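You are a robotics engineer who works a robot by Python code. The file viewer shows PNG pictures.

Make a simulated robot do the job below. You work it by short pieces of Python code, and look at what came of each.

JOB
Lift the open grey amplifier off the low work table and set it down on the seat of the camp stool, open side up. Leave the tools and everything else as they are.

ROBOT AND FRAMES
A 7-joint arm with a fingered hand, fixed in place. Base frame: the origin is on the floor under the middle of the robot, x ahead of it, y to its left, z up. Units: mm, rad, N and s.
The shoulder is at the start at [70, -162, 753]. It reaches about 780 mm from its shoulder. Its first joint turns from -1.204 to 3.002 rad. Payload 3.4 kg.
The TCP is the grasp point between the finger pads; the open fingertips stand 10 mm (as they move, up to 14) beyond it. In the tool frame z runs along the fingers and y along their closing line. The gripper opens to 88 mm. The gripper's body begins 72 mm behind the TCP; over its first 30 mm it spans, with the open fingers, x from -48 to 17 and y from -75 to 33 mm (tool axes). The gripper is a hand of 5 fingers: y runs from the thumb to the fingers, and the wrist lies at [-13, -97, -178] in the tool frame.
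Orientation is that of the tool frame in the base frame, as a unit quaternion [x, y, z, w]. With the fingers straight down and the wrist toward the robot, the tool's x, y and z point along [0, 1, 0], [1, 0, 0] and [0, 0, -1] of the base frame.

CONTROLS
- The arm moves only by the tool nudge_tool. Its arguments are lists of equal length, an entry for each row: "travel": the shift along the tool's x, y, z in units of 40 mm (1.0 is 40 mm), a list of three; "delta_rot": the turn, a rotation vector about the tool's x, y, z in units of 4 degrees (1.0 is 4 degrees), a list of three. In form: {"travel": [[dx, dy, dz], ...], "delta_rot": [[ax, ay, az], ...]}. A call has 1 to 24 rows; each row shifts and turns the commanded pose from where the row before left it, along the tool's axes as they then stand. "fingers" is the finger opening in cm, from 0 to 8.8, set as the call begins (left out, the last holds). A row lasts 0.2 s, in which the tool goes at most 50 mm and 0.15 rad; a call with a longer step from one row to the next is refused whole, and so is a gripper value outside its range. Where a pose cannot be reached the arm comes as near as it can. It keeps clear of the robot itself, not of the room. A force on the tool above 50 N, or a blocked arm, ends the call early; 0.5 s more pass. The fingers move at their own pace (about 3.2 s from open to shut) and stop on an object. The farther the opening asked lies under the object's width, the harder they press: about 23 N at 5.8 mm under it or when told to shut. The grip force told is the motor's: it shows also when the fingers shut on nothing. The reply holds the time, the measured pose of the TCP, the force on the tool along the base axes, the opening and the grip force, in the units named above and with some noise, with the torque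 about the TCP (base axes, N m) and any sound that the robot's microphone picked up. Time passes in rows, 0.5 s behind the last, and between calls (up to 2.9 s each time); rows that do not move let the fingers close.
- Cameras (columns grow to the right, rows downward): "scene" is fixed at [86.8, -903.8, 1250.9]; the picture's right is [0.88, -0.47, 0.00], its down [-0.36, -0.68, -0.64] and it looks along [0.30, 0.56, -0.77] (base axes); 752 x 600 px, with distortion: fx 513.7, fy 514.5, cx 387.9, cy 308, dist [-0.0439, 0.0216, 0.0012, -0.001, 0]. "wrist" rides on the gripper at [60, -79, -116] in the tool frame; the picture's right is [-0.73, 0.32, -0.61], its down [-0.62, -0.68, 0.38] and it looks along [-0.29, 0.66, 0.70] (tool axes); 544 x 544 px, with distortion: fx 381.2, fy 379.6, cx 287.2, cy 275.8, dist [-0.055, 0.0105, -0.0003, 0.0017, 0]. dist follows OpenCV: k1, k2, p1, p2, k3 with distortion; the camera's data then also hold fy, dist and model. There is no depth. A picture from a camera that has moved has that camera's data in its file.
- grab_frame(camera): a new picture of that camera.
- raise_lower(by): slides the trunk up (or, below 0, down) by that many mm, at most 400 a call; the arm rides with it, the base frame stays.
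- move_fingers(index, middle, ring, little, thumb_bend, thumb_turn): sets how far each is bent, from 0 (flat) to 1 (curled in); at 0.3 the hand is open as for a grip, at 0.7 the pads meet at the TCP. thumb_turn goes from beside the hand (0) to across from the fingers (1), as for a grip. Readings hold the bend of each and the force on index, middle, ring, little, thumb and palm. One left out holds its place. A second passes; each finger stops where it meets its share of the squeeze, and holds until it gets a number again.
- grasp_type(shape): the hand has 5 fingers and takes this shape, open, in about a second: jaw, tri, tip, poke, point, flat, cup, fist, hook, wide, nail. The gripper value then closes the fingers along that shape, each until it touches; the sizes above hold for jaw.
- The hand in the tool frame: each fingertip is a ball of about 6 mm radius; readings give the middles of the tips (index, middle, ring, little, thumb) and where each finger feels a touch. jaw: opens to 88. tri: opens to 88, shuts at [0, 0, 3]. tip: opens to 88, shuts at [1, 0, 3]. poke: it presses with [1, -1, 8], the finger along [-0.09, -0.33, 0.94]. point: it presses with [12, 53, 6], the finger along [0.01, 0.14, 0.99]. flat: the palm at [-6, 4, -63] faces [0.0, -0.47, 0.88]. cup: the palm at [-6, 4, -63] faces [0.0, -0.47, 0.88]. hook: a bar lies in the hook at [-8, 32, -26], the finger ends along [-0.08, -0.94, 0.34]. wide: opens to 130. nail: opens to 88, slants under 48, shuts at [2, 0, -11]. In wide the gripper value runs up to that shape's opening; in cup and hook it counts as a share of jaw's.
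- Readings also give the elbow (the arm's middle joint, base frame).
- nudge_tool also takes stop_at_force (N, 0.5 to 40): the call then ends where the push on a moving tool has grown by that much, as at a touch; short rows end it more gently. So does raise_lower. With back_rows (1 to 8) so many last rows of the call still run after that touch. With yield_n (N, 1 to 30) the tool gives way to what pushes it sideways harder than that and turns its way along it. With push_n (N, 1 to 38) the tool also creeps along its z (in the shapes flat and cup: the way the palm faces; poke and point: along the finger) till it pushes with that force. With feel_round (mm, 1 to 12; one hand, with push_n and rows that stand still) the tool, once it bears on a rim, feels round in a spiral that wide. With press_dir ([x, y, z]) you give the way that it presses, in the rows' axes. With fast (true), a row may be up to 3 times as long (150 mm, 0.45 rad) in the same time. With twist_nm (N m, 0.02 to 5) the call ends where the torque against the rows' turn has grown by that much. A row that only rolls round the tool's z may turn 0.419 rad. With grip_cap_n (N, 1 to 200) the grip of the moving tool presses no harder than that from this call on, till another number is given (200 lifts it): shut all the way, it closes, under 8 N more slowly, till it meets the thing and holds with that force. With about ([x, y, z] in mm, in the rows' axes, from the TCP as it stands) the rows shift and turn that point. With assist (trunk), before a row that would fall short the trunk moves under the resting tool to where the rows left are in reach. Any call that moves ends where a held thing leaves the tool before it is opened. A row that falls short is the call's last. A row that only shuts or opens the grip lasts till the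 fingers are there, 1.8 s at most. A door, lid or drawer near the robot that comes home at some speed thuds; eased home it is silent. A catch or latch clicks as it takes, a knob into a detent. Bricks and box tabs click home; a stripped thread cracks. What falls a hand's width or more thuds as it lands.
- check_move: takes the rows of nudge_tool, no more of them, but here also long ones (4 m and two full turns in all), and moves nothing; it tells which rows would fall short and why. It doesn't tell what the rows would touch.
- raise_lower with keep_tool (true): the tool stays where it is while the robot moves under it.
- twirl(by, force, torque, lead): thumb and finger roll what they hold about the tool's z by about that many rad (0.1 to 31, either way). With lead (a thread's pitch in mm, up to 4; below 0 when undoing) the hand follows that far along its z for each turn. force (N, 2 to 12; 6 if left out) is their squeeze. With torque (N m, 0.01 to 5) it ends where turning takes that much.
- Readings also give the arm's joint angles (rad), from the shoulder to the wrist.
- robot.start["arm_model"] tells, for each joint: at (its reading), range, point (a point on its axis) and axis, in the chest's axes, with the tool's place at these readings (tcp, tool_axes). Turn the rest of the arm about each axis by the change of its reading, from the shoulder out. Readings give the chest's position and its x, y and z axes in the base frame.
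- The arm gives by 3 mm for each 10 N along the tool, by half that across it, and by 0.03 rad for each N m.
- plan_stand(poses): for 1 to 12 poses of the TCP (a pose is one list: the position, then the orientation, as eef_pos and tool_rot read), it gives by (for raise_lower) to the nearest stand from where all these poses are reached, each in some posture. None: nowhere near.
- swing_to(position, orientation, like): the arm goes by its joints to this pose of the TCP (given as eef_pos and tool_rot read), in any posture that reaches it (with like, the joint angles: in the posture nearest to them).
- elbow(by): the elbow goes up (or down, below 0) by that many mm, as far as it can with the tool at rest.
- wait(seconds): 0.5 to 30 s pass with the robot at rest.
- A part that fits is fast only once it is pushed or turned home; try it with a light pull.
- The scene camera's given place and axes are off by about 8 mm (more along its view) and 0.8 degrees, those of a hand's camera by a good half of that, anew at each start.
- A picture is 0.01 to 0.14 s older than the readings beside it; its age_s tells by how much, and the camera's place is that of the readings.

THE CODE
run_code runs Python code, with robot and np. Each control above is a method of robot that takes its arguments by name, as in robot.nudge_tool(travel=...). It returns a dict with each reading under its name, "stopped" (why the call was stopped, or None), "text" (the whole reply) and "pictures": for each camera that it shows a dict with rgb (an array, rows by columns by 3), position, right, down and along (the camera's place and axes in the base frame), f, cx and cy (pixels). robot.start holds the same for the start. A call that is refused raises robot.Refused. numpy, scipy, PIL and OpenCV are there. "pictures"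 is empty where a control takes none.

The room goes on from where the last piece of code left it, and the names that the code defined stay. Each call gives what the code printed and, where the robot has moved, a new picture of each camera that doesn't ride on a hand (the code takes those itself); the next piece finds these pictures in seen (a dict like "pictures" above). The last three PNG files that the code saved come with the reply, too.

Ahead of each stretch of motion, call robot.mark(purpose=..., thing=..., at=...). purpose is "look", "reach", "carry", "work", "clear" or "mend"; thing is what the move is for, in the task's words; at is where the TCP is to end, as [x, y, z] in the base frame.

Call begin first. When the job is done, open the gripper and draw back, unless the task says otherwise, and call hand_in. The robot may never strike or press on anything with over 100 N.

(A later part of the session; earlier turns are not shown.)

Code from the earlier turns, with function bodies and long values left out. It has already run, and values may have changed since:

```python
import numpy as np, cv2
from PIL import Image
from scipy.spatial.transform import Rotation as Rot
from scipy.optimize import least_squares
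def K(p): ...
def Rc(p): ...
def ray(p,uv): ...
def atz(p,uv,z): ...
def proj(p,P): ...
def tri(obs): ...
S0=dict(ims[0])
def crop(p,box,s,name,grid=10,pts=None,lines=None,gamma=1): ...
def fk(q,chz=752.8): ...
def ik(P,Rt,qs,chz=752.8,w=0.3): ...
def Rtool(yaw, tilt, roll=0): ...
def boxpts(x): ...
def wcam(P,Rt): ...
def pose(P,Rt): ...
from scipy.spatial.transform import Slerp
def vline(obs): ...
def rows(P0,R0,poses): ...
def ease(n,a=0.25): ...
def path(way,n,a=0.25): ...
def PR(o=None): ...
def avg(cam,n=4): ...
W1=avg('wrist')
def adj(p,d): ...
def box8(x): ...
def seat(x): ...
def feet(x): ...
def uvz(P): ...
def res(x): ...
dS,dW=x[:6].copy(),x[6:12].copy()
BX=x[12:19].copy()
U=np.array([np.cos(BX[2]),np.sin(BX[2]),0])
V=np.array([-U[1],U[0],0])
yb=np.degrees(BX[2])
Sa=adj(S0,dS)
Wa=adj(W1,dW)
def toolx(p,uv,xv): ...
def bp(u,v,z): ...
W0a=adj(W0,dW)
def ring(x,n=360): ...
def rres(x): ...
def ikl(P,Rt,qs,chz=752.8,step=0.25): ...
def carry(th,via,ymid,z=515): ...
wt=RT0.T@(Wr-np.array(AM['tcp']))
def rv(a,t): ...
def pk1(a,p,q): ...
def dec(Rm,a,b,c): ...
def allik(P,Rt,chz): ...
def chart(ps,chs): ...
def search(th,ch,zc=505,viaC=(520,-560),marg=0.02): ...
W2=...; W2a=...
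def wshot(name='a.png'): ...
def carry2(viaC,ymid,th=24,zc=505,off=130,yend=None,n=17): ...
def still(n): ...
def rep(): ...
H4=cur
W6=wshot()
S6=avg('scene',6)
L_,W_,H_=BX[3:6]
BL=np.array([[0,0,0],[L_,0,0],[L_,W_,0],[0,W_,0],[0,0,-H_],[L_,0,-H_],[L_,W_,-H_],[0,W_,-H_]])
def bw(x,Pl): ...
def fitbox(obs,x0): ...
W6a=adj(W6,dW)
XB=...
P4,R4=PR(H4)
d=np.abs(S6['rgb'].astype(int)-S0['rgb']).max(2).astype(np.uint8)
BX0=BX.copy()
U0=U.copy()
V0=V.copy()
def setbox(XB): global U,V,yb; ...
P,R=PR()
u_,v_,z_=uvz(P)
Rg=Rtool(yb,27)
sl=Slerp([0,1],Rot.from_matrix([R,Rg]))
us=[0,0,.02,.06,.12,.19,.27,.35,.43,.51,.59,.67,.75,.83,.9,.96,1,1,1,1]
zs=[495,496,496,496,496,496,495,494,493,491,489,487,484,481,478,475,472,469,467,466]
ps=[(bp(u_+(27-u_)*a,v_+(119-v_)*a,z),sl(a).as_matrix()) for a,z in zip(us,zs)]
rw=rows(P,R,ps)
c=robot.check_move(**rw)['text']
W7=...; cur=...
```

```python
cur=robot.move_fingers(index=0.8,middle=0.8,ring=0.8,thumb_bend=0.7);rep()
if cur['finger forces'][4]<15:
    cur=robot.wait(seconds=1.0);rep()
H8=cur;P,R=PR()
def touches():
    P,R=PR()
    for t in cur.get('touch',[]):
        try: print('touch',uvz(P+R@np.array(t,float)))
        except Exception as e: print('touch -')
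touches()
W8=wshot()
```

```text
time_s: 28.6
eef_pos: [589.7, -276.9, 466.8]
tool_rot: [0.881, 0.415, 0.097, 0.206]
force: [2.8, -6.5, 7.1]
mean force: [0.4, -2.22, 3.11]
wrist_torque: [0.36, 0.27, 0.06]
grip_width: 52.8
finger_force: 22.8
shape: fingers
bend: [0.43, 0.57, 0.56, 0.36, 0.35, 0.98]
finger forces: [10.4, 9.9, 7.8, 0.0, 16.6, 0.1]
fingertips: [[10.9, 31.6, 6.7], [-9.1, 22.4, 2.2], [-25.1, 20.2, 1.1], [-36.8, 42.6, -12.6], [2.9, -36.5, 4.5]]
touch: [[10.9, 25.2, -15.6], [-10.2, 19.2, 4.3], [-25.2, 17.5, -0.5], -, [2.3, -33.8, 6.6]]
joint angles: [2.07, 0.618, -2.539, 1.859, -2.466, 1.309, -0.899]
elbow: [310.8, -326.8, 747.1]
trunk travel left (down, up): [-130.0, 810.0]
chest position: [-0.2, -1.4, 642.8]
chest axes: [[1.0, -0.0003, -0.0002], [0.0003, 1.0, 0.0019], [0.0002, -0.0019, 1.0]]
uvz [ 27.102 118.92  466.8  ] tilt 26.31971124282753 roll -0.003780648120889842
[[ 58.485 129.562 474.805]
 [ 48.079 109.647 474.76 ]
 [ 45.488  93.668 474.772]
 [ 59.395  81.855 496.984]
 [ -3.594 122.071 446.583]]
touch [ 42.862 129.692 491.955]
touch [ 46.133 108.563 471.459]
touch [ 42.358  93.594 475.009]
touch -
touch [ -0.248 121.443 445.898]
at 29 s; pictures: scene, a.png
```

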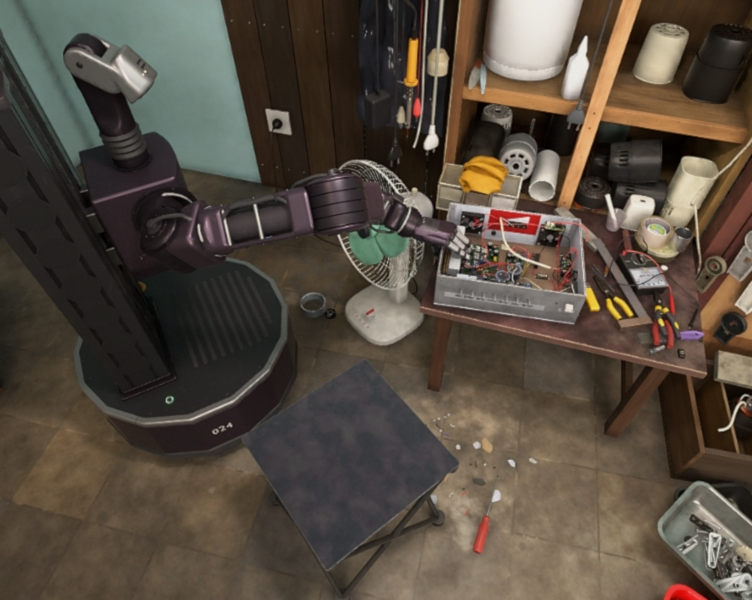

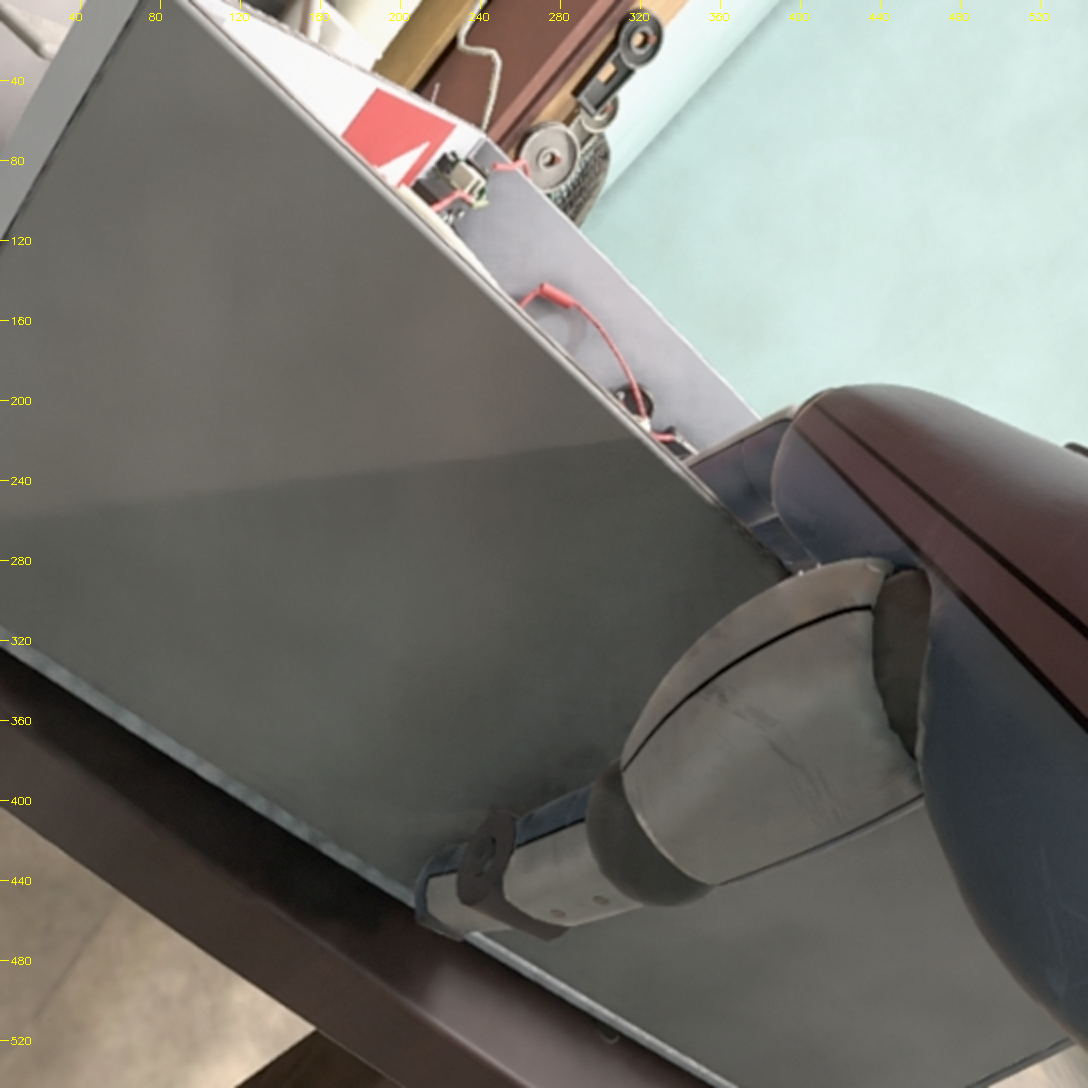

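```python
P,R=PR();R2=R@Rot.from_euler('x',-2.5,degrees=True).as_matrix()
ps=path([(P,R),(P+[0,0,10],R2)],5,a=.3);ps+=[ps[-1]]*3
rw=rows(P,R,ps)
robot.mark(purpose='carry',thing='open grey amplifier',at=(P+[0,0,10]).round().tolist())
cur=robot.nudge_tool(**rw);rep();touches();H9=cur
def wrench():
    F=np.array(cur.get('mean force',cur['force']));T=np.array(cur['wrist_torque']);Z=np.array([0,0,1.]);M=np.array([U,V,Z]);print('F uvz',M@F,'inst',M@cur['force'],'T uvz',M@T)
wrench()
W9=wshot();S9=avg('scene',6);crop(S9,(415,190,615,335),7,'b.png',pts=proj(Sa,bw(XB,BL)))
```

```text
time_s: 30.3
eef_pos: [589.8, -275.3, 470.2]
tool_rot: [0.876, 0.418, 0.106, 0.216]
force: [0.2, 0.9, -9.9]
mean force: [0.18, 0.32, -9.45]
wrist_torque: [0.53, 0.37, 0.12]
grip_width: 52.3
finger_force: 18.6
shape: fingers
bend: [0.45, 0.6, 0.59, 0.35, 0.34, 0.97]
finger forces: [6.8, 5.6, 6.6, 0.0, 19.3, 0.0]
fingertips: [[11.5, 28.3, 7.1], [-9.0, 19.6, 2.9], [-25.5, 17.8, 0.6], [-36.4, 43.9, -13.8], [2.3, -39.4, 4.2]]
touch: [[11.8, 22.6, -12.7], [-9.4, 14.6, 0.0], [-24.7, 15.5, -0.5], -, [3.0, -35.8, 5.4]]
joint angles: [2.075, 0.616, -2.541, 1.88, -2.494, 1.332, -0.88]
elbow: [312.1, -328.1, 748.2]
joints allow a turn about the tool's z of: [0.175, -1.222]
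trunk travel left (down, up): [-130.0, 810.0]
chest position: [0.8, -2.2, 642.5]
chest axes: [[1.0, 0.0001, -0.0024], [-0.0001, 1.0, 0.0024], [0.0024, -0.0024, 1.0]]
uvz [ 26.171 120.225 470.2  ] tilt 27.84308792399049 roll 0.29427477155169596
[[ 54.475 131.775 477.199]
 [ 44.883 111.248 476.744]
 [ 42.268  94.734 477.852]
 [ 58.654  83.756 502.719]
 [ -6.714 122.538 448.096]]
touch [ 40.187 131.955 492.046]
touch [ 39.109 110.829 476.971]
touch [ 39.718  95.527 477.755]
touch -
touch [ -2.972 123.246 448.72 ]
F uvz [-0.062  0.362 -9.45 ] inst [-0.412  0.825 -9.9  ] T uvz [0.178 0.621 0.12 ]
at 30 s; pictures: scene, a.png, b.png
```

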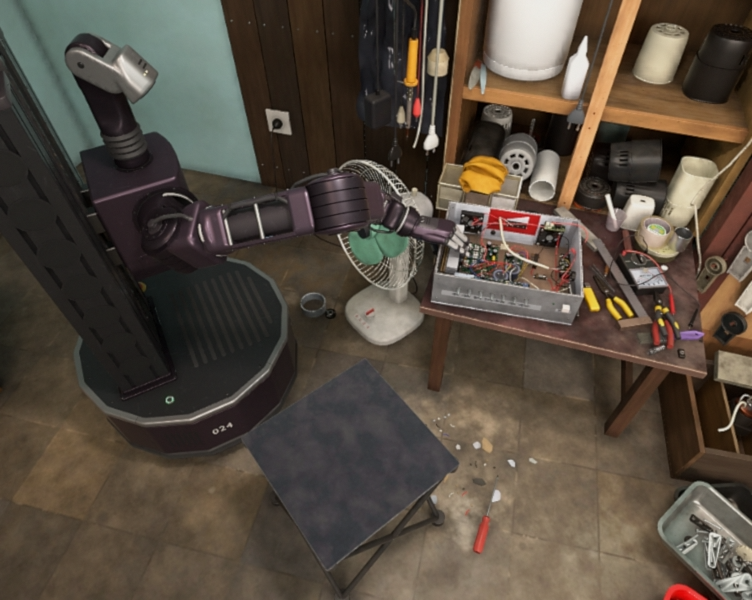

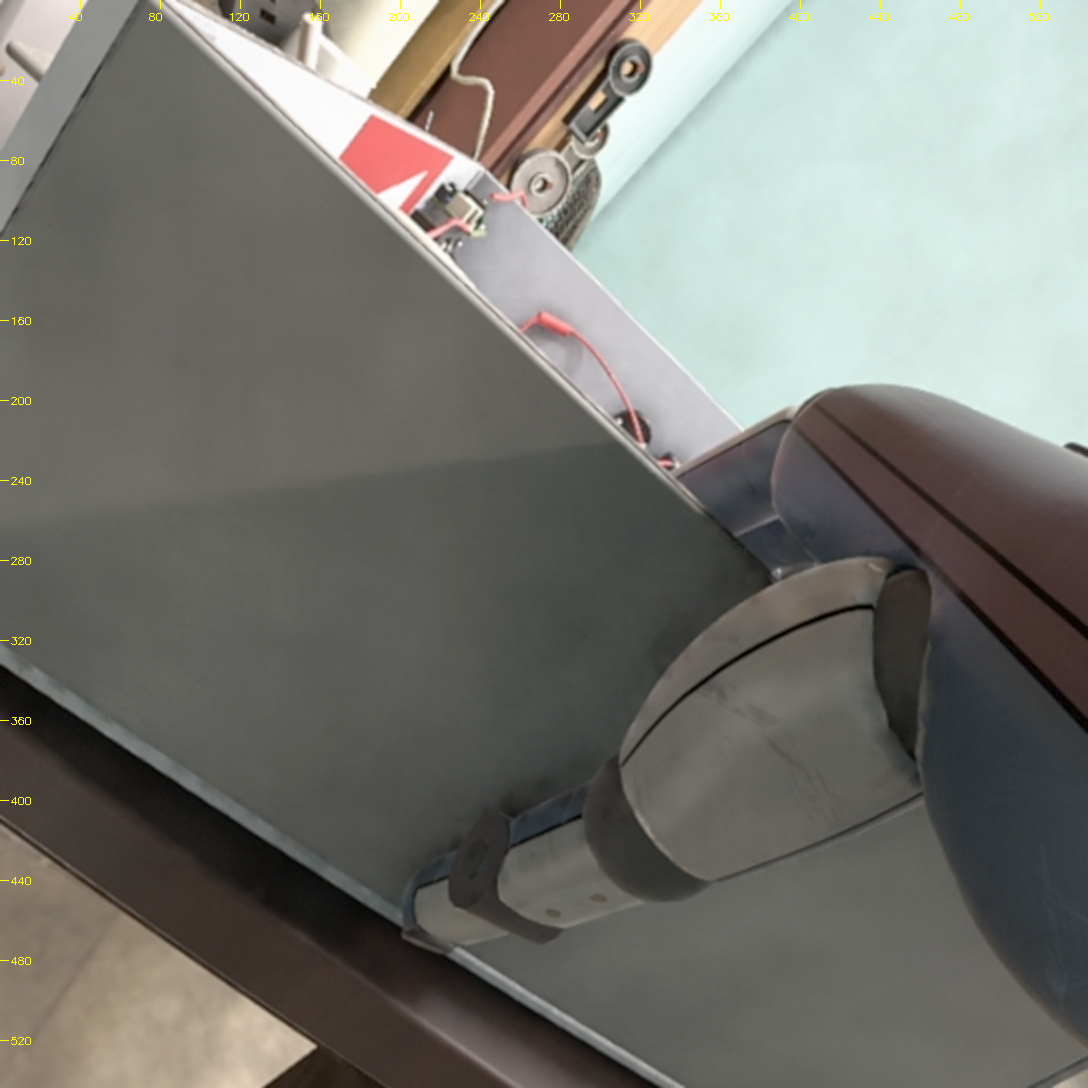

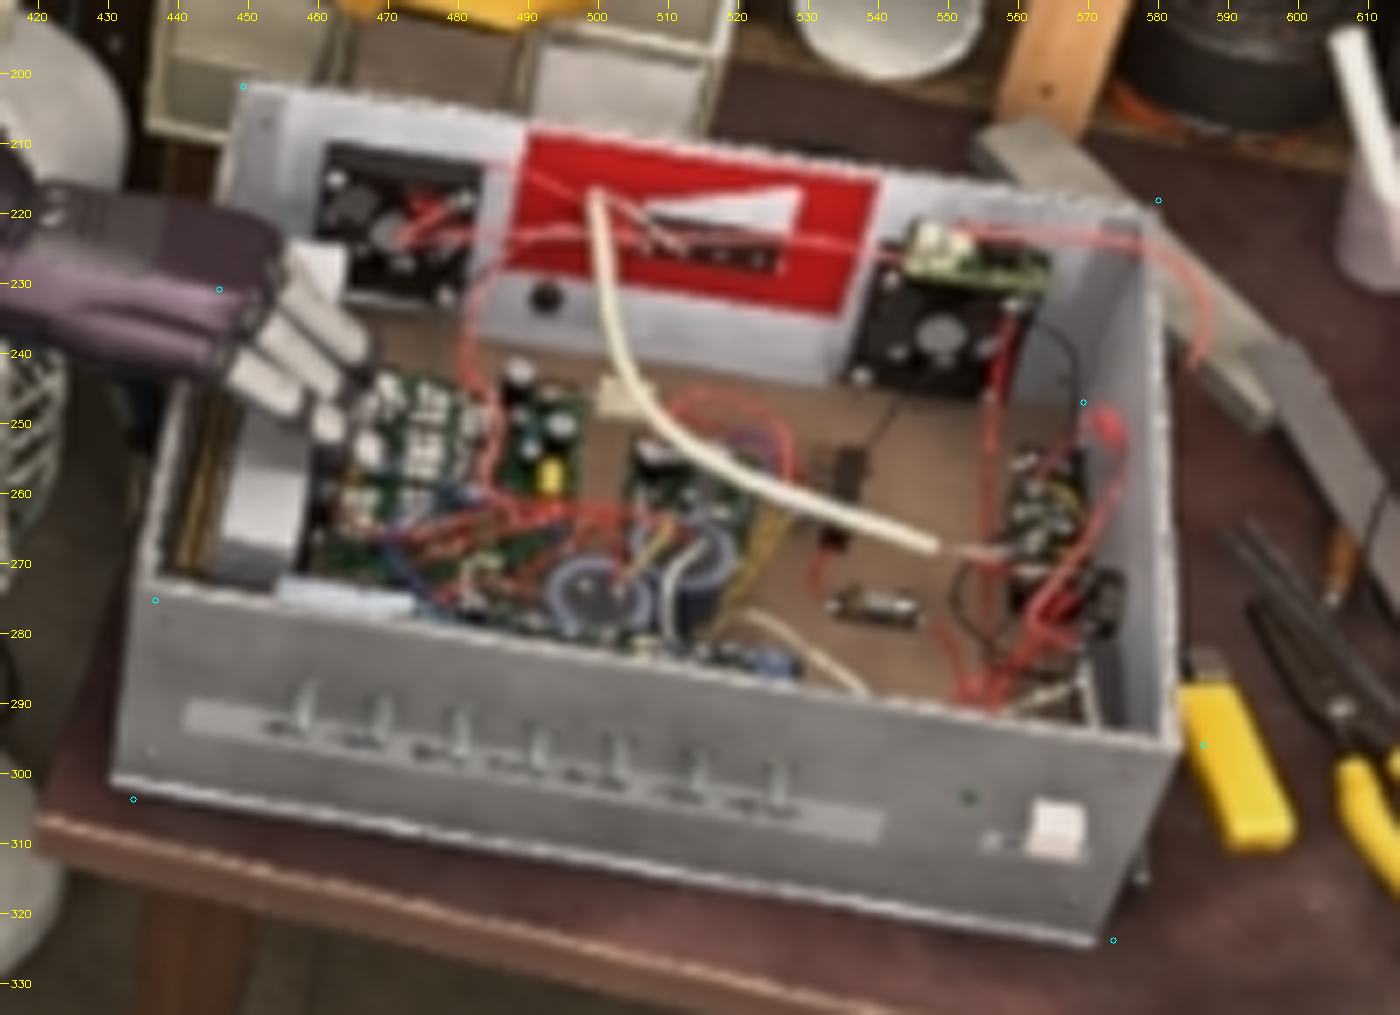

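```python
cur=robot.move_fingers(index=0.9,middle=0.9,ring=0.9,little=0.9,thumb_bend=0.8);rep();touches();wrench();H10=cur
W10=wshot()
```

```text
time_s: 32.1
eef_pos: [589.1, -275.7, 472.9]
tool_rot: [0.871, 0.425, 0.105, 0.223]
force: [2.1, 1.3, -0.6]
mean force: [0.79, -0.56, -3.06]
wrist_torque: [0.01, 0.32, 0.51]
grip_width: 57.5
finger_force: 14.2
shape: fingers
bend: [0.42, 0.58, 0.58, 0.56, 0.43, 0.97]
finger forces: [0.0, 2.6, 2.9, 10.2, 12.7, 0.1]
fingertips: [[6.5, 34.3, 5.9], [-8.6, 15.7, 7.0], [-24.1, 15.9, 5.5], [-38.8, 20.1, -8.3], [4.0, -38.0, 2.2]]
touch: [-, [-9.2, 12.5, 7.2], [-23.8, 11.2, 2.0], [-39.8, 17.8, -11.2], [4.1, -35.1, 3.9]]
joint angles: [2.082, 0.616, -2.548, 1.887, -2.508, 1.333, -0.887]
elbow: [309.8, -328.6, 749.5]
trunk travel left (down, up): [-130.0, 810.0]
chest position: [1.4, -0.7, 643.6]
chest axes: [[1.0, 0.0002, -0.0012], [-0.0002, 1.0, 0.0016], [0.0012, -0.0016, 1.0]]
uvz [ 25.879 119.473 472.9  ] tilt 28.535713217822966 roll -0.38043916273104234
[[ 58.71  126.625 484.059]
 [ 43.164 111.184 474.308]
 [ 42.896  95.687 475.824]
 [ 40.25   81.032 490.051]
 [ -6.516 122.771 452.788]]
touch -
touch [ 40.46  110.525 472.607]
touch [ 37.09   95.891 476.651]
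touch [ 36.862  79.982 491.507]
touch [ -3.159 122.929 452.679]
F uvz [ 0.966  0.063 -3.06 ] inst [ 0.81   2.333 -0.6  ] T uvz [-0.194  0.255  0.51 ]
at 32 s; pictures: scene, a.png
```

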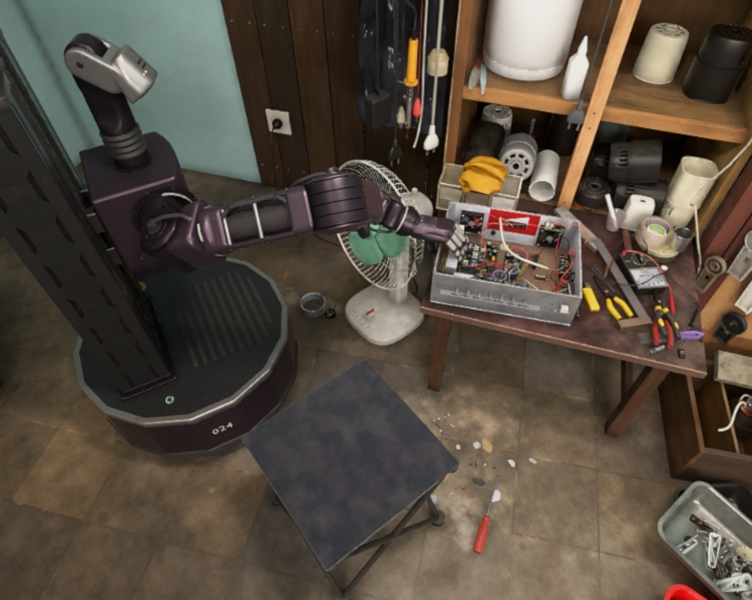

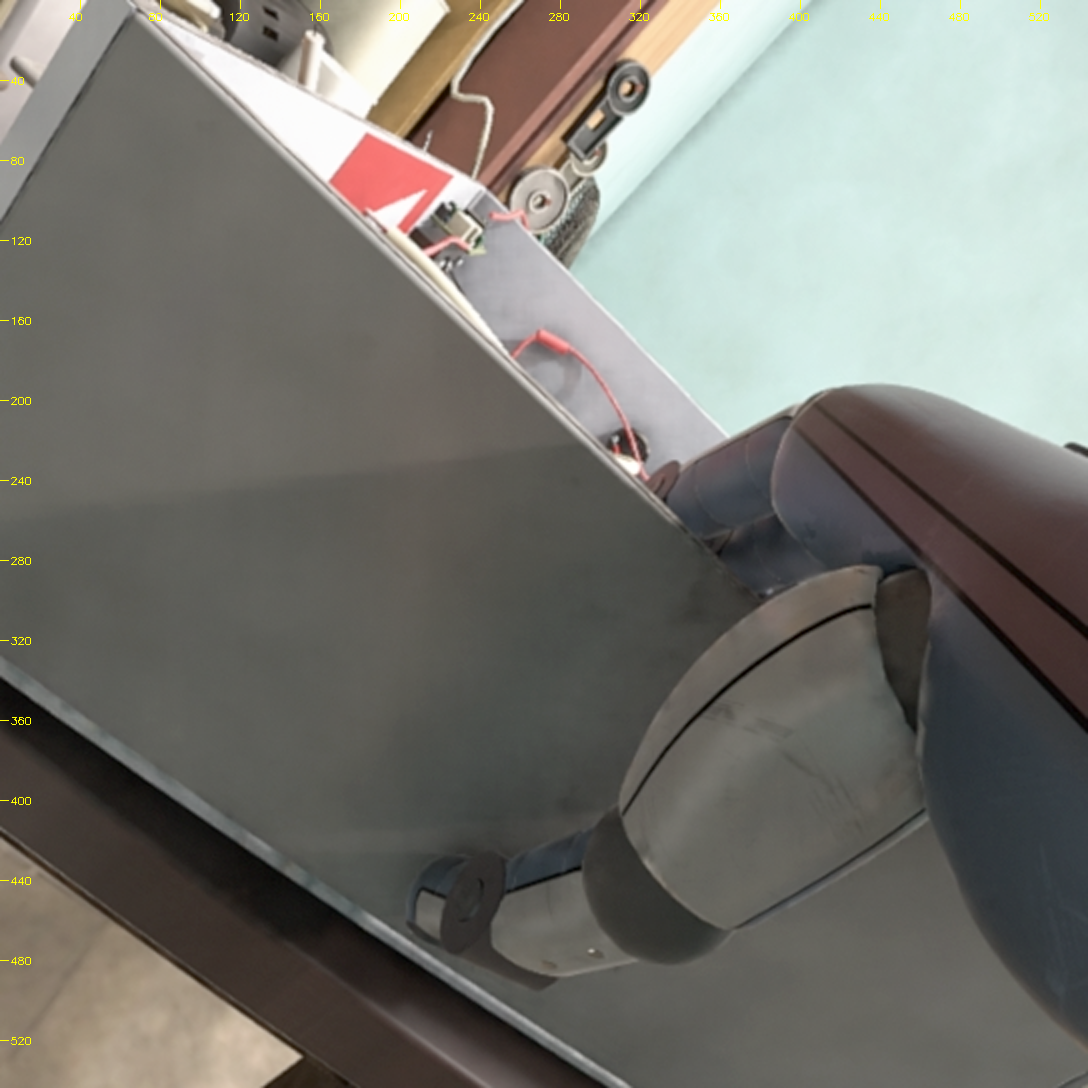

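```python
cur=robot.wait(seconds=0.5);rep();touches();wrench();H11=cur
```

```text
time_s: 32.6
eef_pos: [589.0, -275.8, 472.9]
tool_rot: [0.871, 0.425, 0.105, 0.223]
force: [2.5, 0.6, 0.3]
mean force: [2.44, 0.75, 0.2]
wrist_torque: [-0.02, 0.27, 0.51]
grip_width: 57.5
finger_force: 14.3
shape: fingers
bend: [0.42, 0.58, 0.58, 0.56, 0.43, 0.97]
finger forces: [0.0, 2.6, 2.9, 10.3, 12.6, 0.0]
fingertips: [[6.5, 34.3, 5.9], [-8.6, 15.7, 7.0], [-24.1, 15.9, 5.5], [-38.8, 20.1, -8.3], [4.0, -38.0, 2.2]]
touch: [-, [-9.0, 12.5, 6.9], [-24.2, 12.4, 1.7], [-40.0, 18.3, -11.6], [4.5, -35.3, 4.0]]
joint angles: [2.082, 0.616, -2.548, 1.887, -2.508, 1.333, -0.887]
elbow: [309.8, -328.6, 749.5]
trunk travel left (down, up): [-130.0, 810.0]
chest position: [1.4, -0.7, 643.6]
chest axes: [[1.0, 0.0001, -0.0012], [-0.0001, 1.0, 0.0016], [0.0012, -0.0016, 1.0]]
uvz [ 25.865 119.332 472.9  ] tilt 28.535713217822966 roll -0.38043916273104234
[[ 58.696 126.484 484.059]
 [ 43.15  111.044 474.308]
 [ 42.881  95.546 475.824]
 [ 40.235  80.892 490.051]
 [ -6.531 122.63  452.788]]
touch -
touch [ 40.298 110.584 472.869]
touch [ 37.993  95.371 477.491]
touch [ 37.099  79.65  492.098]
touch [ -3.308 123.185 452.493]
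F uvz [1.421 2.12  0.2  ] inst [1.562 2.042 0.3  ] T uvz [-0.186  0.197  0.51 ]
at 33 s; pictures: scene
```

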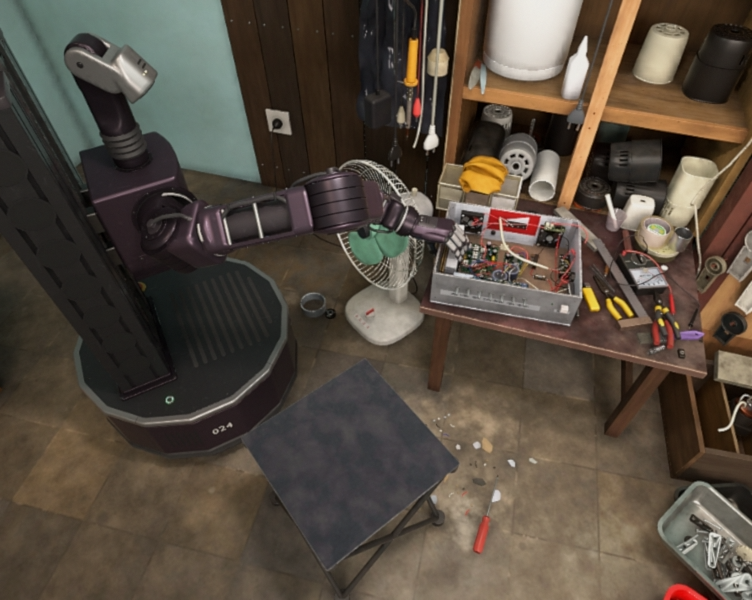

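```python
crop(W2,(140,260,340,440),6,'a.png')
crop(W1,(190,190,340,360),6,'b.png')
S11=avg('scene',6);crop(S11,(415,190,615,335),7,'c.png')
def uvz0(P): d=np.array(P)-[BX0[0],BX0[1],0];return np.array([d@U0,d@V0,d[...,2]]).T
for nm,o in {'pcb near corner':[(Wa,(255.3,331.5)),(Sa,(449.5,273.3))],'pcb far corner':[(Wa,(291,240)),(W2a,(281,330)),(W0a,(457,519))],'cap1':[(Wa,(262,260.5)),(W2a,(252,364)),(Sa,(494.5,274))],'cap2':[(Wa,(250.5,234)),(W2a,(233.5,329)),(Sa,(506,267))]}.items():
    X,e=tri(o);print(nm,uvz0(X),np.round(e,1).tolist())
qc=np.array(cur['joint angles'])
for a in (-20,-30,-43):
  for t in (0,-10,-20):
    out=[]
    for ro in (0,10,20):
        Rt=Rtool(yb+a,t,ro);p_=bp(149,84,464);q,e=ik(p_,Rt,qc,643);out.append((ro,int(np.linalg.norm(p_+Rt@wt-[70,-162,643])),int(e),round(float(q[5]),2)))
    print(a,t,out)
```

```text
pcb near corner [ 38.105  42.404 488.667] [[-0.0, -0.3], [-0.1, 0.1]]
pcb far corner [190.599  41.453 486.952] [[0.9, -0.3], [-0.8, -0.3], [-0.5, 0.3]]
cap1 [130.467  61.613 481.008] [[0.0, 0.0], [-0.1, -0.1], [-0.0, 0.0]]
cap2 [154.065  85.798 480.396] [[0.3, -0.0], [-0.5, -0.2], [-0.1, 0.1]]
-20 0 [(0, 550, 0, 1.17), (10, 529, 0, 1.02), (20, 510, 0, 0.86)]
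-20 -10 [(0, 574, 1, 1.25), (10, 552, 0, 1.11), (20, 532, 0, 0.92)]
-20 -20 [(0, 600, 23, 1.26), (10, 578, 5, 1.21), (20, 559, 0, 1.08)]
-30 0 [(0, 561, 0, 1.27), (10, 536, 0, 1.13), (20, 513, 0, 0.98)]
-30 -10 [(0, 580, 7, 1.28), (10, 554, 0, 1.17), (20, 530, 0, 0.98)]
-30 -20 [(0, 602, 24, 1.3), (10, 576, 3, 1.25), (20, 551, 0, 1.07)]
-43 0 [(0, 580, 6, 1.34), (10, 551, 0, 1.28), (20, 524, 0, 1.14)]
-43 -10 [(0, 592, 16, 1.34), (10, 561, 0, 1.27), (20, 533, 0, 1.09)]
-43 -20 [(0, 606, 28, 1.35), (10, 575, 2, 1.29), (20, 546, 0, 1.1)]
at 33 s; pictures: a.png, b.png, c.png
```

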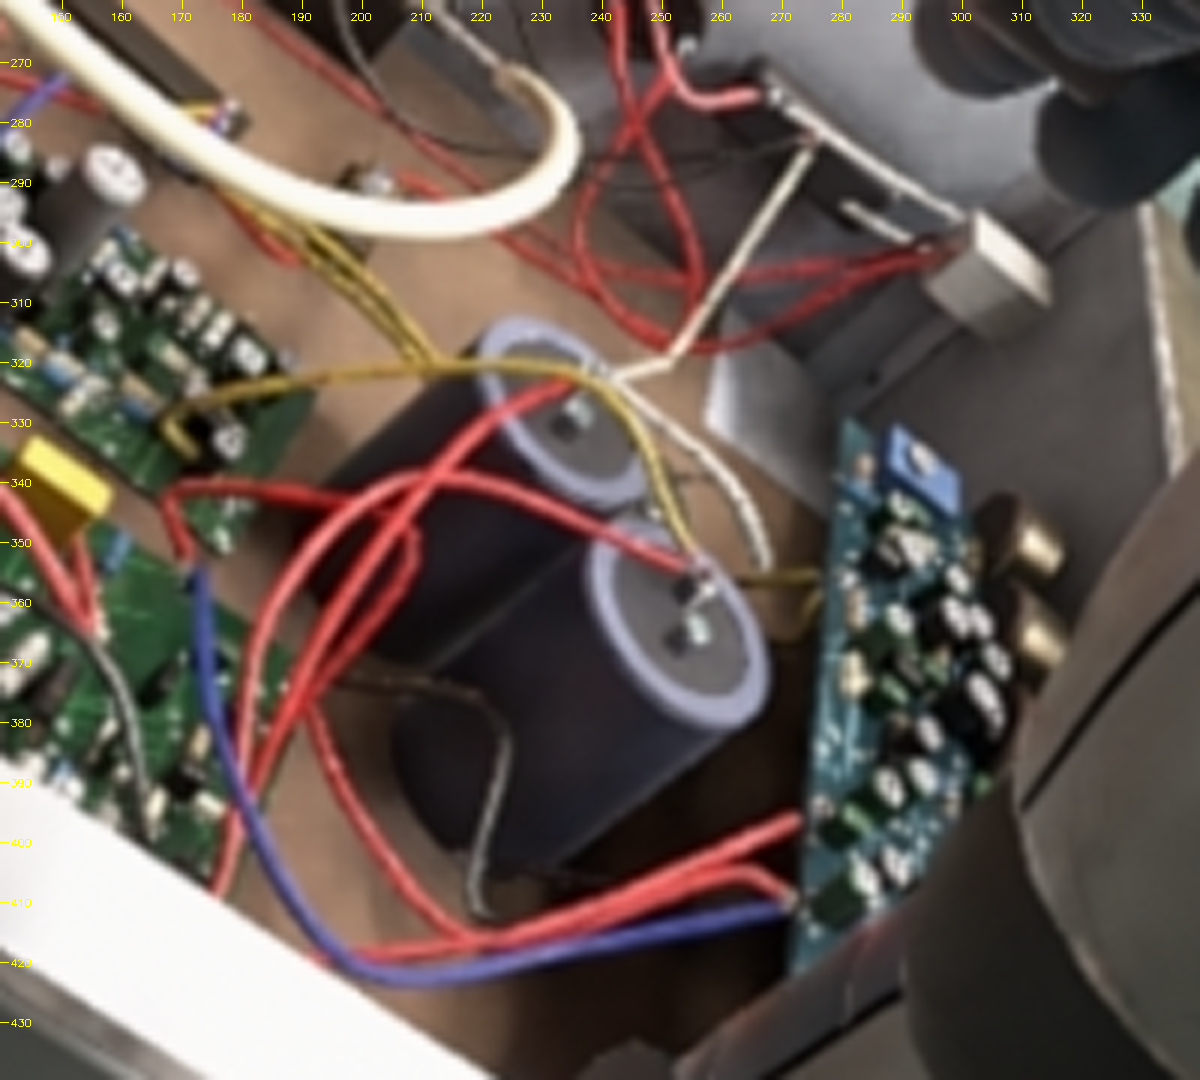

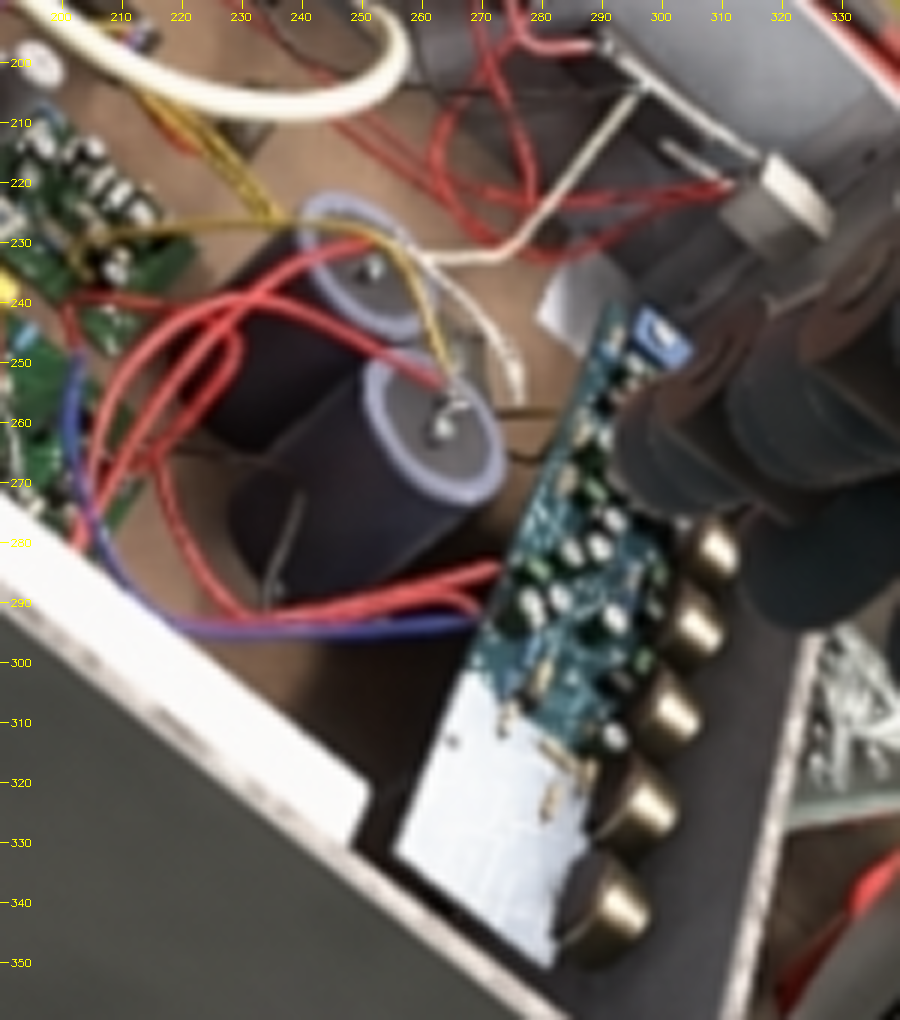

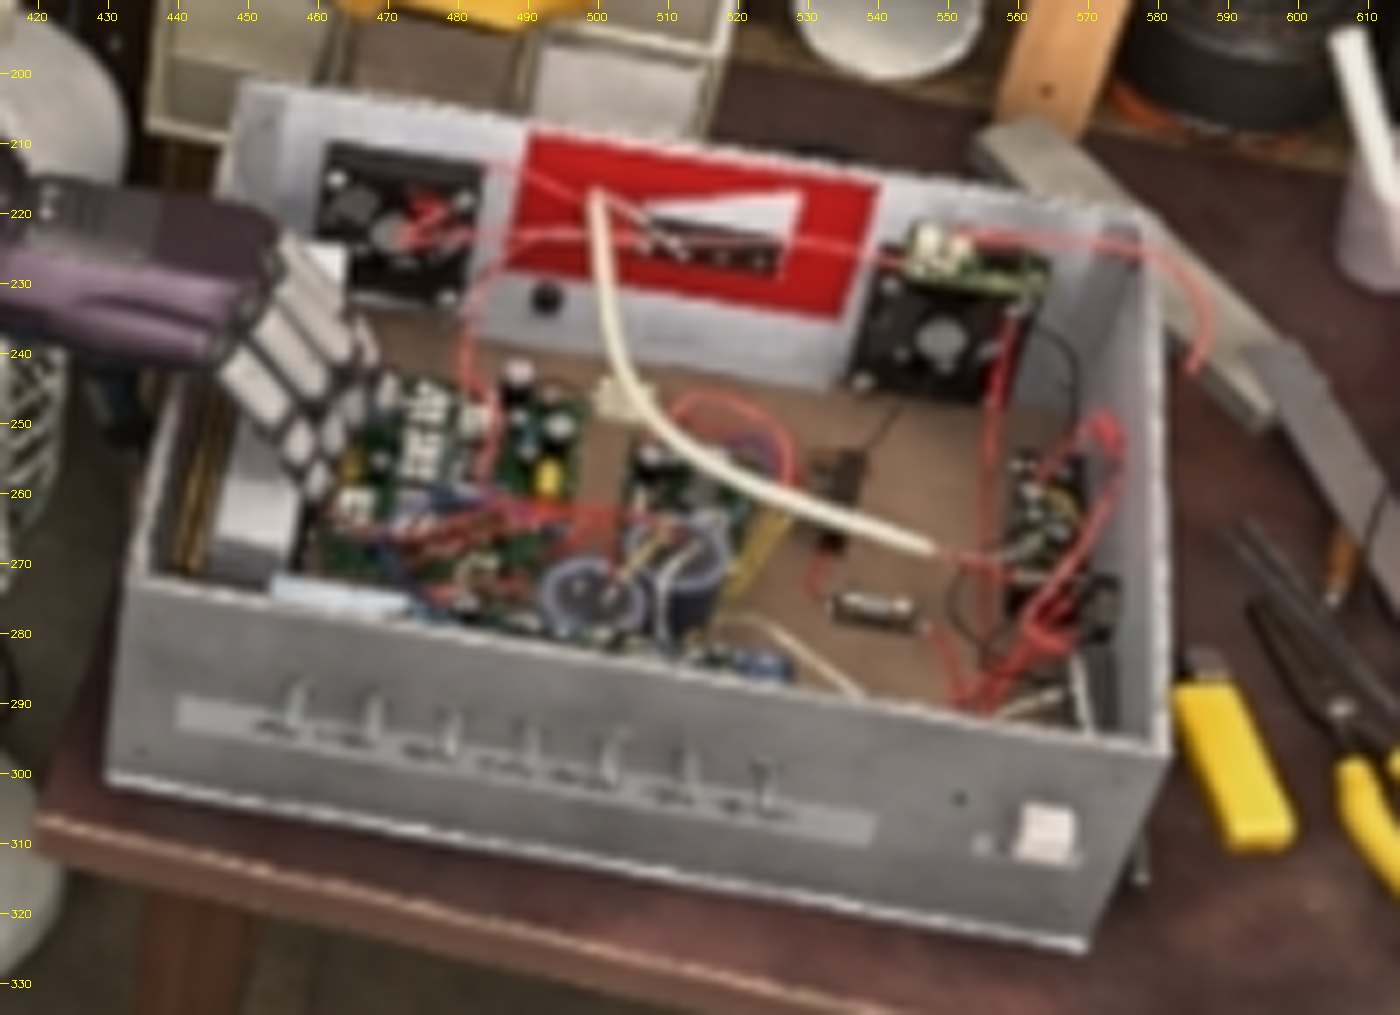

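```python
def track(Sref,Xref,Snew):
    Pl=np.vstack([BL[:6],[[130.5,61.6,-39.5],[154,85.8,-40],[114.9,135.8,-63.8],[38.1,42.4,-32],[41,183.6,-27]]])
    p0=proj(Sa,bw(Xref,Pl)).astype(np.float32)
    g=lambda S:cv2.resize(cv2.cvtColor(S['rgb'],cv2.COLOR_RGB2GRAY),None,fx=3,fy=3,interpolation=cv2.INTER_CUBIC)
    p1,s,e=cv2.calcOpticalFlowPyrLK(g(Sref),g(Snew),p0*3+1,None,winSize=(25,25),maxLevel=2)
    p1=(p1-1)/3
    f=lambda x:((proj(Sa,bw(x,Pl))-p1)/0.25).ravel()
    r=least_squares(f,Xref,x_scale=[1,1,1,.01,.01,.01],loss='soft_l1');print('corner z',bw(r.x,BL[:4])[:,2],'ypr',np.degrees(r.x[3:]),'pos',r.x[:3],np.median(np.abs(r.fun)));return r.x
X0=np.array([BX0[0],BX0[1],BX0[6],BX0[2],0,0])
X9=track(S6,XB,S9);X11=track(S9,X9,S11)
tl=[]
for Wn in (W7,W8,W9,W10):
    Wn_=adj(Wn,dW);tl.append(cv2.resize((255*(Wn['rgb'][280:544,0:300]/255.)**.5).astype(np.uint8),None,fx=2,fy=2,interpolation=cv2.INTER_CUBIC))
Image.fromarray(np.vstack([np.hstack(tl[:2]),np.hstack(tl[2:])])).save('a.png')
def onplane(c,uv,p0,n): d=ray(c,uv);return c['position']+d*((p0-c['position'])@n)/(d@n)
for Wn,H,uvs in [(W8,H8,[(97,0),(345,231),(0,325),(200,455)]),(W9,H9,[(80,0),(337,238),(0,329),(200,462)]),(W10,H10,[(66,0),(322,239),(0,333),(200,468)])]:
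    c=adj(Wn,dW);P_,R_=PR(H);tp=P_+R_@np.array(H['fingertips'][4])+3.5*U
    print([uvz(onplane(c,uv,tp,U)).round(1).tolist() for uv in uvs])
```

```text
corner z [525.711 524.828 523.179 524.063] ypr [-40.126   0.177  -0.417] pos [ 489.678 -348.315  525.711] 0.6502378455816142
corner z [526.117 526.688 524.237 523.666] ypr [-40.787  -0.115  -0.621] pos [ 488.079 -346.36   526.117] 0.28157620122169646
[[-0.1, 217.8, 521.2], [-0.1, 146.7, 521.8], [-0.1, 197.7, 433.5], [-0.1, 122.3, 431.6]]
[[-3.2, 222.6, 523.0], [-3.2, 149.8, 523.2], [-3.2, 199.2, 439.4], [-3.2, 125.4, 436.9]]
[[-3.0, 225.0, 523.8], [-3.0, 150.8, 524.1], [-3.0, 197.0, 440.5], [-3.0, 121.8, 438.8]]
at 33 s; pictures: a.png
```

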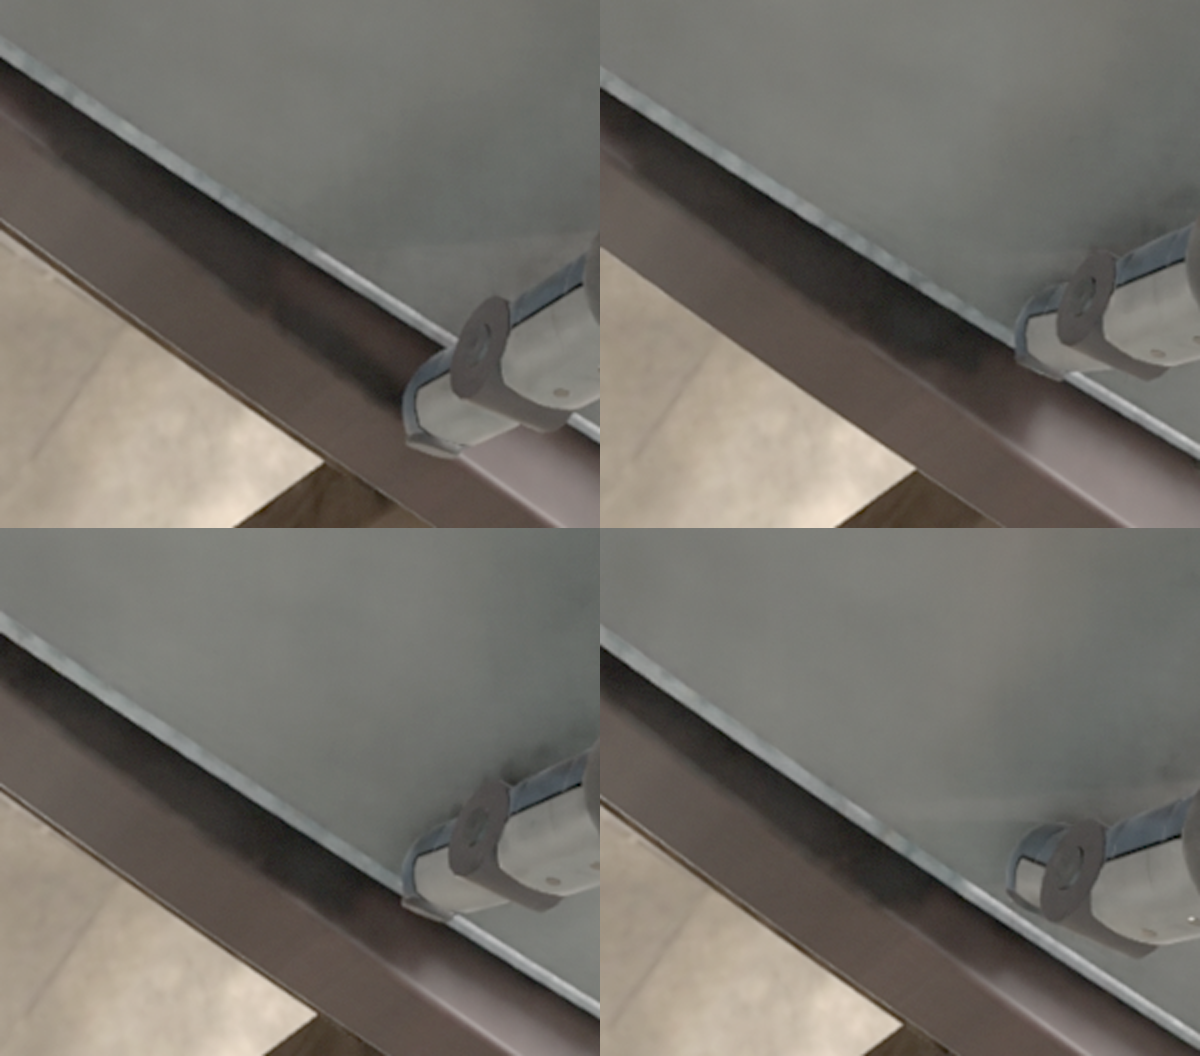

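```python
XB=fitbox([(Sa,0,(433.3,272.3),.5),(Sa,1,(581.7,297.2),.5),(Sa,2,(578.3,219.3),.5),(Sa,3,(448.5,201),.5),(Sa,4,(429.3,301),.5),(Sa,5,(569.7,325.5),.5)],XB)
f=lambda y:(proj(Sa,bw(np.r_[y[:2],521,y[2],0,0],BL[:6]))-np.array([(433.3,272.3),(581.7,297.2),(578.3,219.3),(448.5,201),(429.3,301),(569.7,325.5)])).ravel()
r=least_squares(f,XB[[0,1,3]]);XB=np.r_[r.x[:2],521,r.x[2],0,0];setbox(XB);print(XB,yb,r.fun)
touches();P,R=PR();print(uvz(P))
u_,v_,z_=uvz(P);uw=uvz(P+R@np.array(cur['touch'][4],float))[0]
Rg=Rtool(yb,28.5)
ps=[(P,R)]*4+path([(P,R),(bp(uw+27.5,v_,464),Rg)],6,.3)
rw=rows(P,R,ps)
print(robot.check_move(**rows(P,R,ps+[(bp(uw+27.5,v_,476),Rtool(yb,31.5)),(bp(uw+27.5,v_,510),Rtool(yb,31.5))]))['text'])
robot.mark(purpose='mend',thing='open grey amplifier',at=ps[-1][0].round().tolist())
cur=robot.nudge_tool(fingers=7.6,stop_at_force=8,**rw);rep()
if not cur['stopped']:
    cur=robot.nudge_tool(fingers=0,**still(3));rep();touches();wrench();H12=cur
```

```text
pos [ 489.684 -344.256  523.826] uvz [ -8.068   3.581 523.826] ypr [-40.542   0.535  -0.462] res [-0.7  0.4  0.7 -0.5  0.7  1.3 -0.3 -0.8  0.7  0.6 -1.1 -1. ]
[ 490.039 -342.772  521.      -0.713    0.       0.   ] -40.829819720579685 [-0.701  0.665 -0.024 -0.211  0.765  0.096  0.109 -0.399  0.447  0.448 -0.491 -0.675]
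touch -
touch [ 45.785 107.072 472.869]
touch [ 43.945  91.797 477.491]
touch [ 43.53   76.055 492.098]
touch [  1.815 118.339 452.493]
[ 31.092 115.377 472.9  ]
would fall short: row 11 (row 11: joint 3, 6 at its end (1 is at the shoulder); short by 3.0 mm and 0.017 rad; another posture of the arm reaches the last pose; with assist the robot looks for a place from which the rows are in reach)
fingertips at the last pose, as now bent (base frame): [[615.0, -292.0, 524.0], [594.0, -293.0, 513.0], [583.0, -304.0, 515.0], [570.0, -312.0, 528.0], [566.0, -250.0, 488.0]]
time_s: 35.8
eef_pos: [588.1, -275.5, 464.8]
tool_rot: [0.884, 0.396, 0.102, 0.229]
force: [-0.1, 0.7, 0.0]
wrist_torque: [-0.01, 0.01, 0.01]
grip_width: 78.1
finger_force: 0.1
shape: jaw
bend: [0.35, 0.36, 0.35, 0.36, 0.35, 0.98]
finger forces: [0.0, 0.0, 0.0, 0.0, 0.0, 0.0]
fingertips: [[4.5, 40.8, 5.1], [-10.1, 44.2, 2.9], [-22.8, 45.2, 0.0], [-36.4, 43.5, -14.5], [0.5, -45.1, 3.0]]
joint angles: [2.044, 0.59, -2.534, 1.866, -2.478, 1.393, -0.841]
elbow: [318.0, -322.0, 741.3]
joints allow a turn about the tool's z of: [0.0, -1.222]
trunk travel left (down, up): [-130.0, 810.0]
chest position: [1.2, -0.8, 643.6]
chest axes: [[1.0, 0.0, -0.0009], [0.0, 1.0, 0.0016], [0.0009, -0.0016, 1.0]]
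uvz [ 30.215 115.015 464.8  ] tilt 29.019950003014188 roll -0.05906328124462658
[[ 68.434 118.915 480.128]
 [ 70.105 104.29  483.717]
 [ 69.367  91.603 486.751]
 [ 60.629  78.155 498.62 ]
 [ -7.755 116.103 440.297]]
time_s: 38.5
eef_pos: [586.8, -275.0, 464.5]
tool_rot: [0.883, 0.397, 0.103, 0.228]
force: [-1.2, 1.4, 2.2]
mean force: [-0.92, 0.68, 0.8]
wrist_torque: [0.03, 0.13, 0.12]
grip_width: 55.7
finger_force: 22.4
shape: jaw
bend: [0.46, 0.54, 0.52, 0.47, 0.45, 1.0]
finger forces: [3.8, 12.5, 1.4, 1.0, 15.4, 0.0]
fingertips: [[5.1, 31.4, 6.5], [-9.8, 23.2, 3.7], [-23.2, 25.6, -0.5], [-36.3, 33.3, -10.7], [0.0, -33.5, 3.1]]
touch: [[5.4, 28.6, -13.4], [-9.4, 21.0, 4.9], [-22.9, 21.5, -1.6], [-35.5, 28.6, -14.3], [0.5, -31.2, 4.9]]
joint angles: [2.047, 0.59, -2.532, 1.869, -2.475, 1.389, -0.846]
elbow: [314.6, -322.3, 743.8]
joints allow a turn about the tool's z of: [0.0, -1.222]
trunk travel left (down, up): [-130.0, 810.0]
chest position: [0.9, -0.6, 643.6]
chest axes: [[1.0, 0.0, -0.0004], [0.0, 1.0, 0.0013], [0.0004, -0.0013, 1.0]]
uvz [ 28.904 114.544 464.5  ] tilt 28.97859299530126 roll 0.04962356022965234
[[ 59.585 119.24  474.031]
 [ 50.864 104.452 472.495]
 [ 50.755  91.049 477.32 ]
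 [ 52.38   77.915 489.962]
 [  1.103 114.919 445.558]]
touch [ 47.499 119.682 490.083]
touch [ 49.526 104.872 470.379]
touch [ 46.64   91.403 476.296]
touch [ 46.535  78.79  490.835]
touch [  3.993 115.382 445.098]
F uvz [-1.141 -0.087  0.8  ] inst [-1.823  0.275  2.2  ] T uvz [-0.062  0.118  0.12 ]
at 39 s; pictures: scene
```

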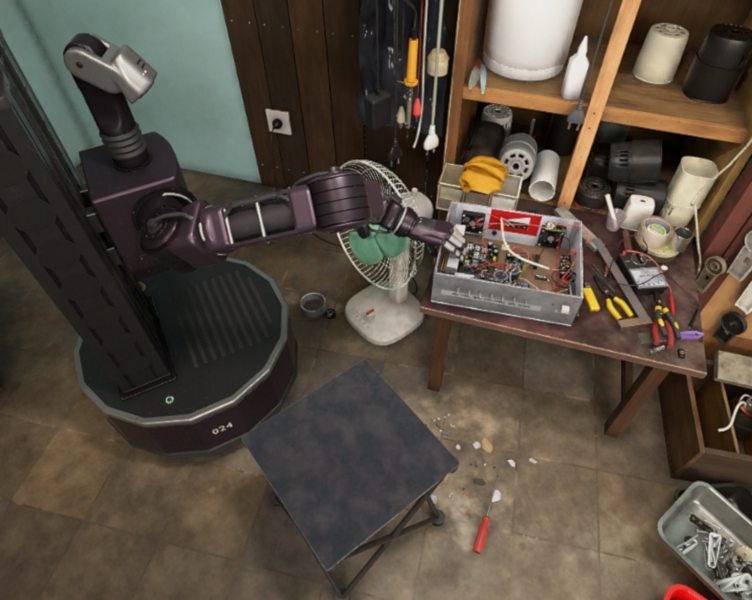

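```python
def move(dP,drot=(0,0,0),n=5,hold=3,**kw):
    global cur
    P,R=PR();R2=Rot.from_rotvec(np.radians(drot)).as_matrix()@R
    ps=path([(P,R),(P+dP,R2)],n,a=.3);ps+=[ps[-1]]*hold
    cur=robot.nudge_tool(**rows(P,R,ps),**kw);rep();touches();wrench()
robot.mark(purpose='carry',thing='open grey amplifier',at=(PR()[0]+[0,0,16]).round().tolist())
move(np.array([0,0,16.]));H13=cur
S13=avg('scene',4);X13=track(S11,XB,S13);W13=wshot()
```

```text
time_s: 41.0
eef_pos: [587.0, -275.7, 479.4]
tool_rot: [0.885, 0.394, 0.102, 0.226]
force: [0.7, 0.6, -10.3]
mean force: [0.45, 0.61, -9.89]
wrist_torque: [0.65, 0.46, 0.16]
grip_width: 43.6
finger_force: 23.2
shape: jaw
bend: [0.48, 0.54, 0.52, 0.48, 0.51, 1.0]
finger forces: [4.1, 11.8, 4.9, 1.4, 22.0, 0.0]
fingertips: [[3.8, 28.7, 5.5], [-9.9, 23.3, 5.2], [-23.2, 25.6, -0.5], [-34.8, 32.1, -9.4], [0.3, -32.4, 2.8]]
touch: [[4.5, 29.2, -10.8], [-10.0, 20.1, 2.9], [-23.0, 23.1, -1.9], [-35.3, 27.5, -11.6], [0.3, -30.3, 3.9]]
joint angles: [2.084, 0.599, -2.524, 1.881, -2.447, 1.398, -0.873]
elbow: [311.3, -319.6, 751.8]
joints allow a turn about the tool's z of: [0.0, -1.222]
trunk travel left (down, up): [-130.0, 810.0]
chest position: [0.8, -0.8, 643.5]
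chest axes: [[1.0, 0.0, -0.0026], [0.0, 1.0, 0.0024], [0.0026, -0.0024, 1.0]]
uvz [ 29.513 114.145 479.4  ] tilt 28.713120322925416 roll 0.14049768152362743
[[ 57.396 117.37  488.374]
 [ 52.245 103.775 486.009]
 [ 51.26   90.477 492.08 ]
 [ 52.454  78.825 502.98 ]
 [  2.455 115.026 461.379]]
touch [ 50.018 118.181 502.911]
touch [ 48.332 103.752 486.489]
touch [ 48.399  90.734 492.108]
touch [ 47.353  78.426 502.699]
touch [  4.824 114.979 461.423]
F uvz [-0.058  0.756 -9.89 ] inst [  0.137   0.912 -10.3  ] T uvz [0.191 0.773 0.16 ]
corner z [534.786 520.895 520.299 534.19 ] ypr [-42.136   2.79   -0.151] pos [ 491.689 -345.368  534.786] 0.33330612538429705
at 41 s; pictures: scene, a.png
```

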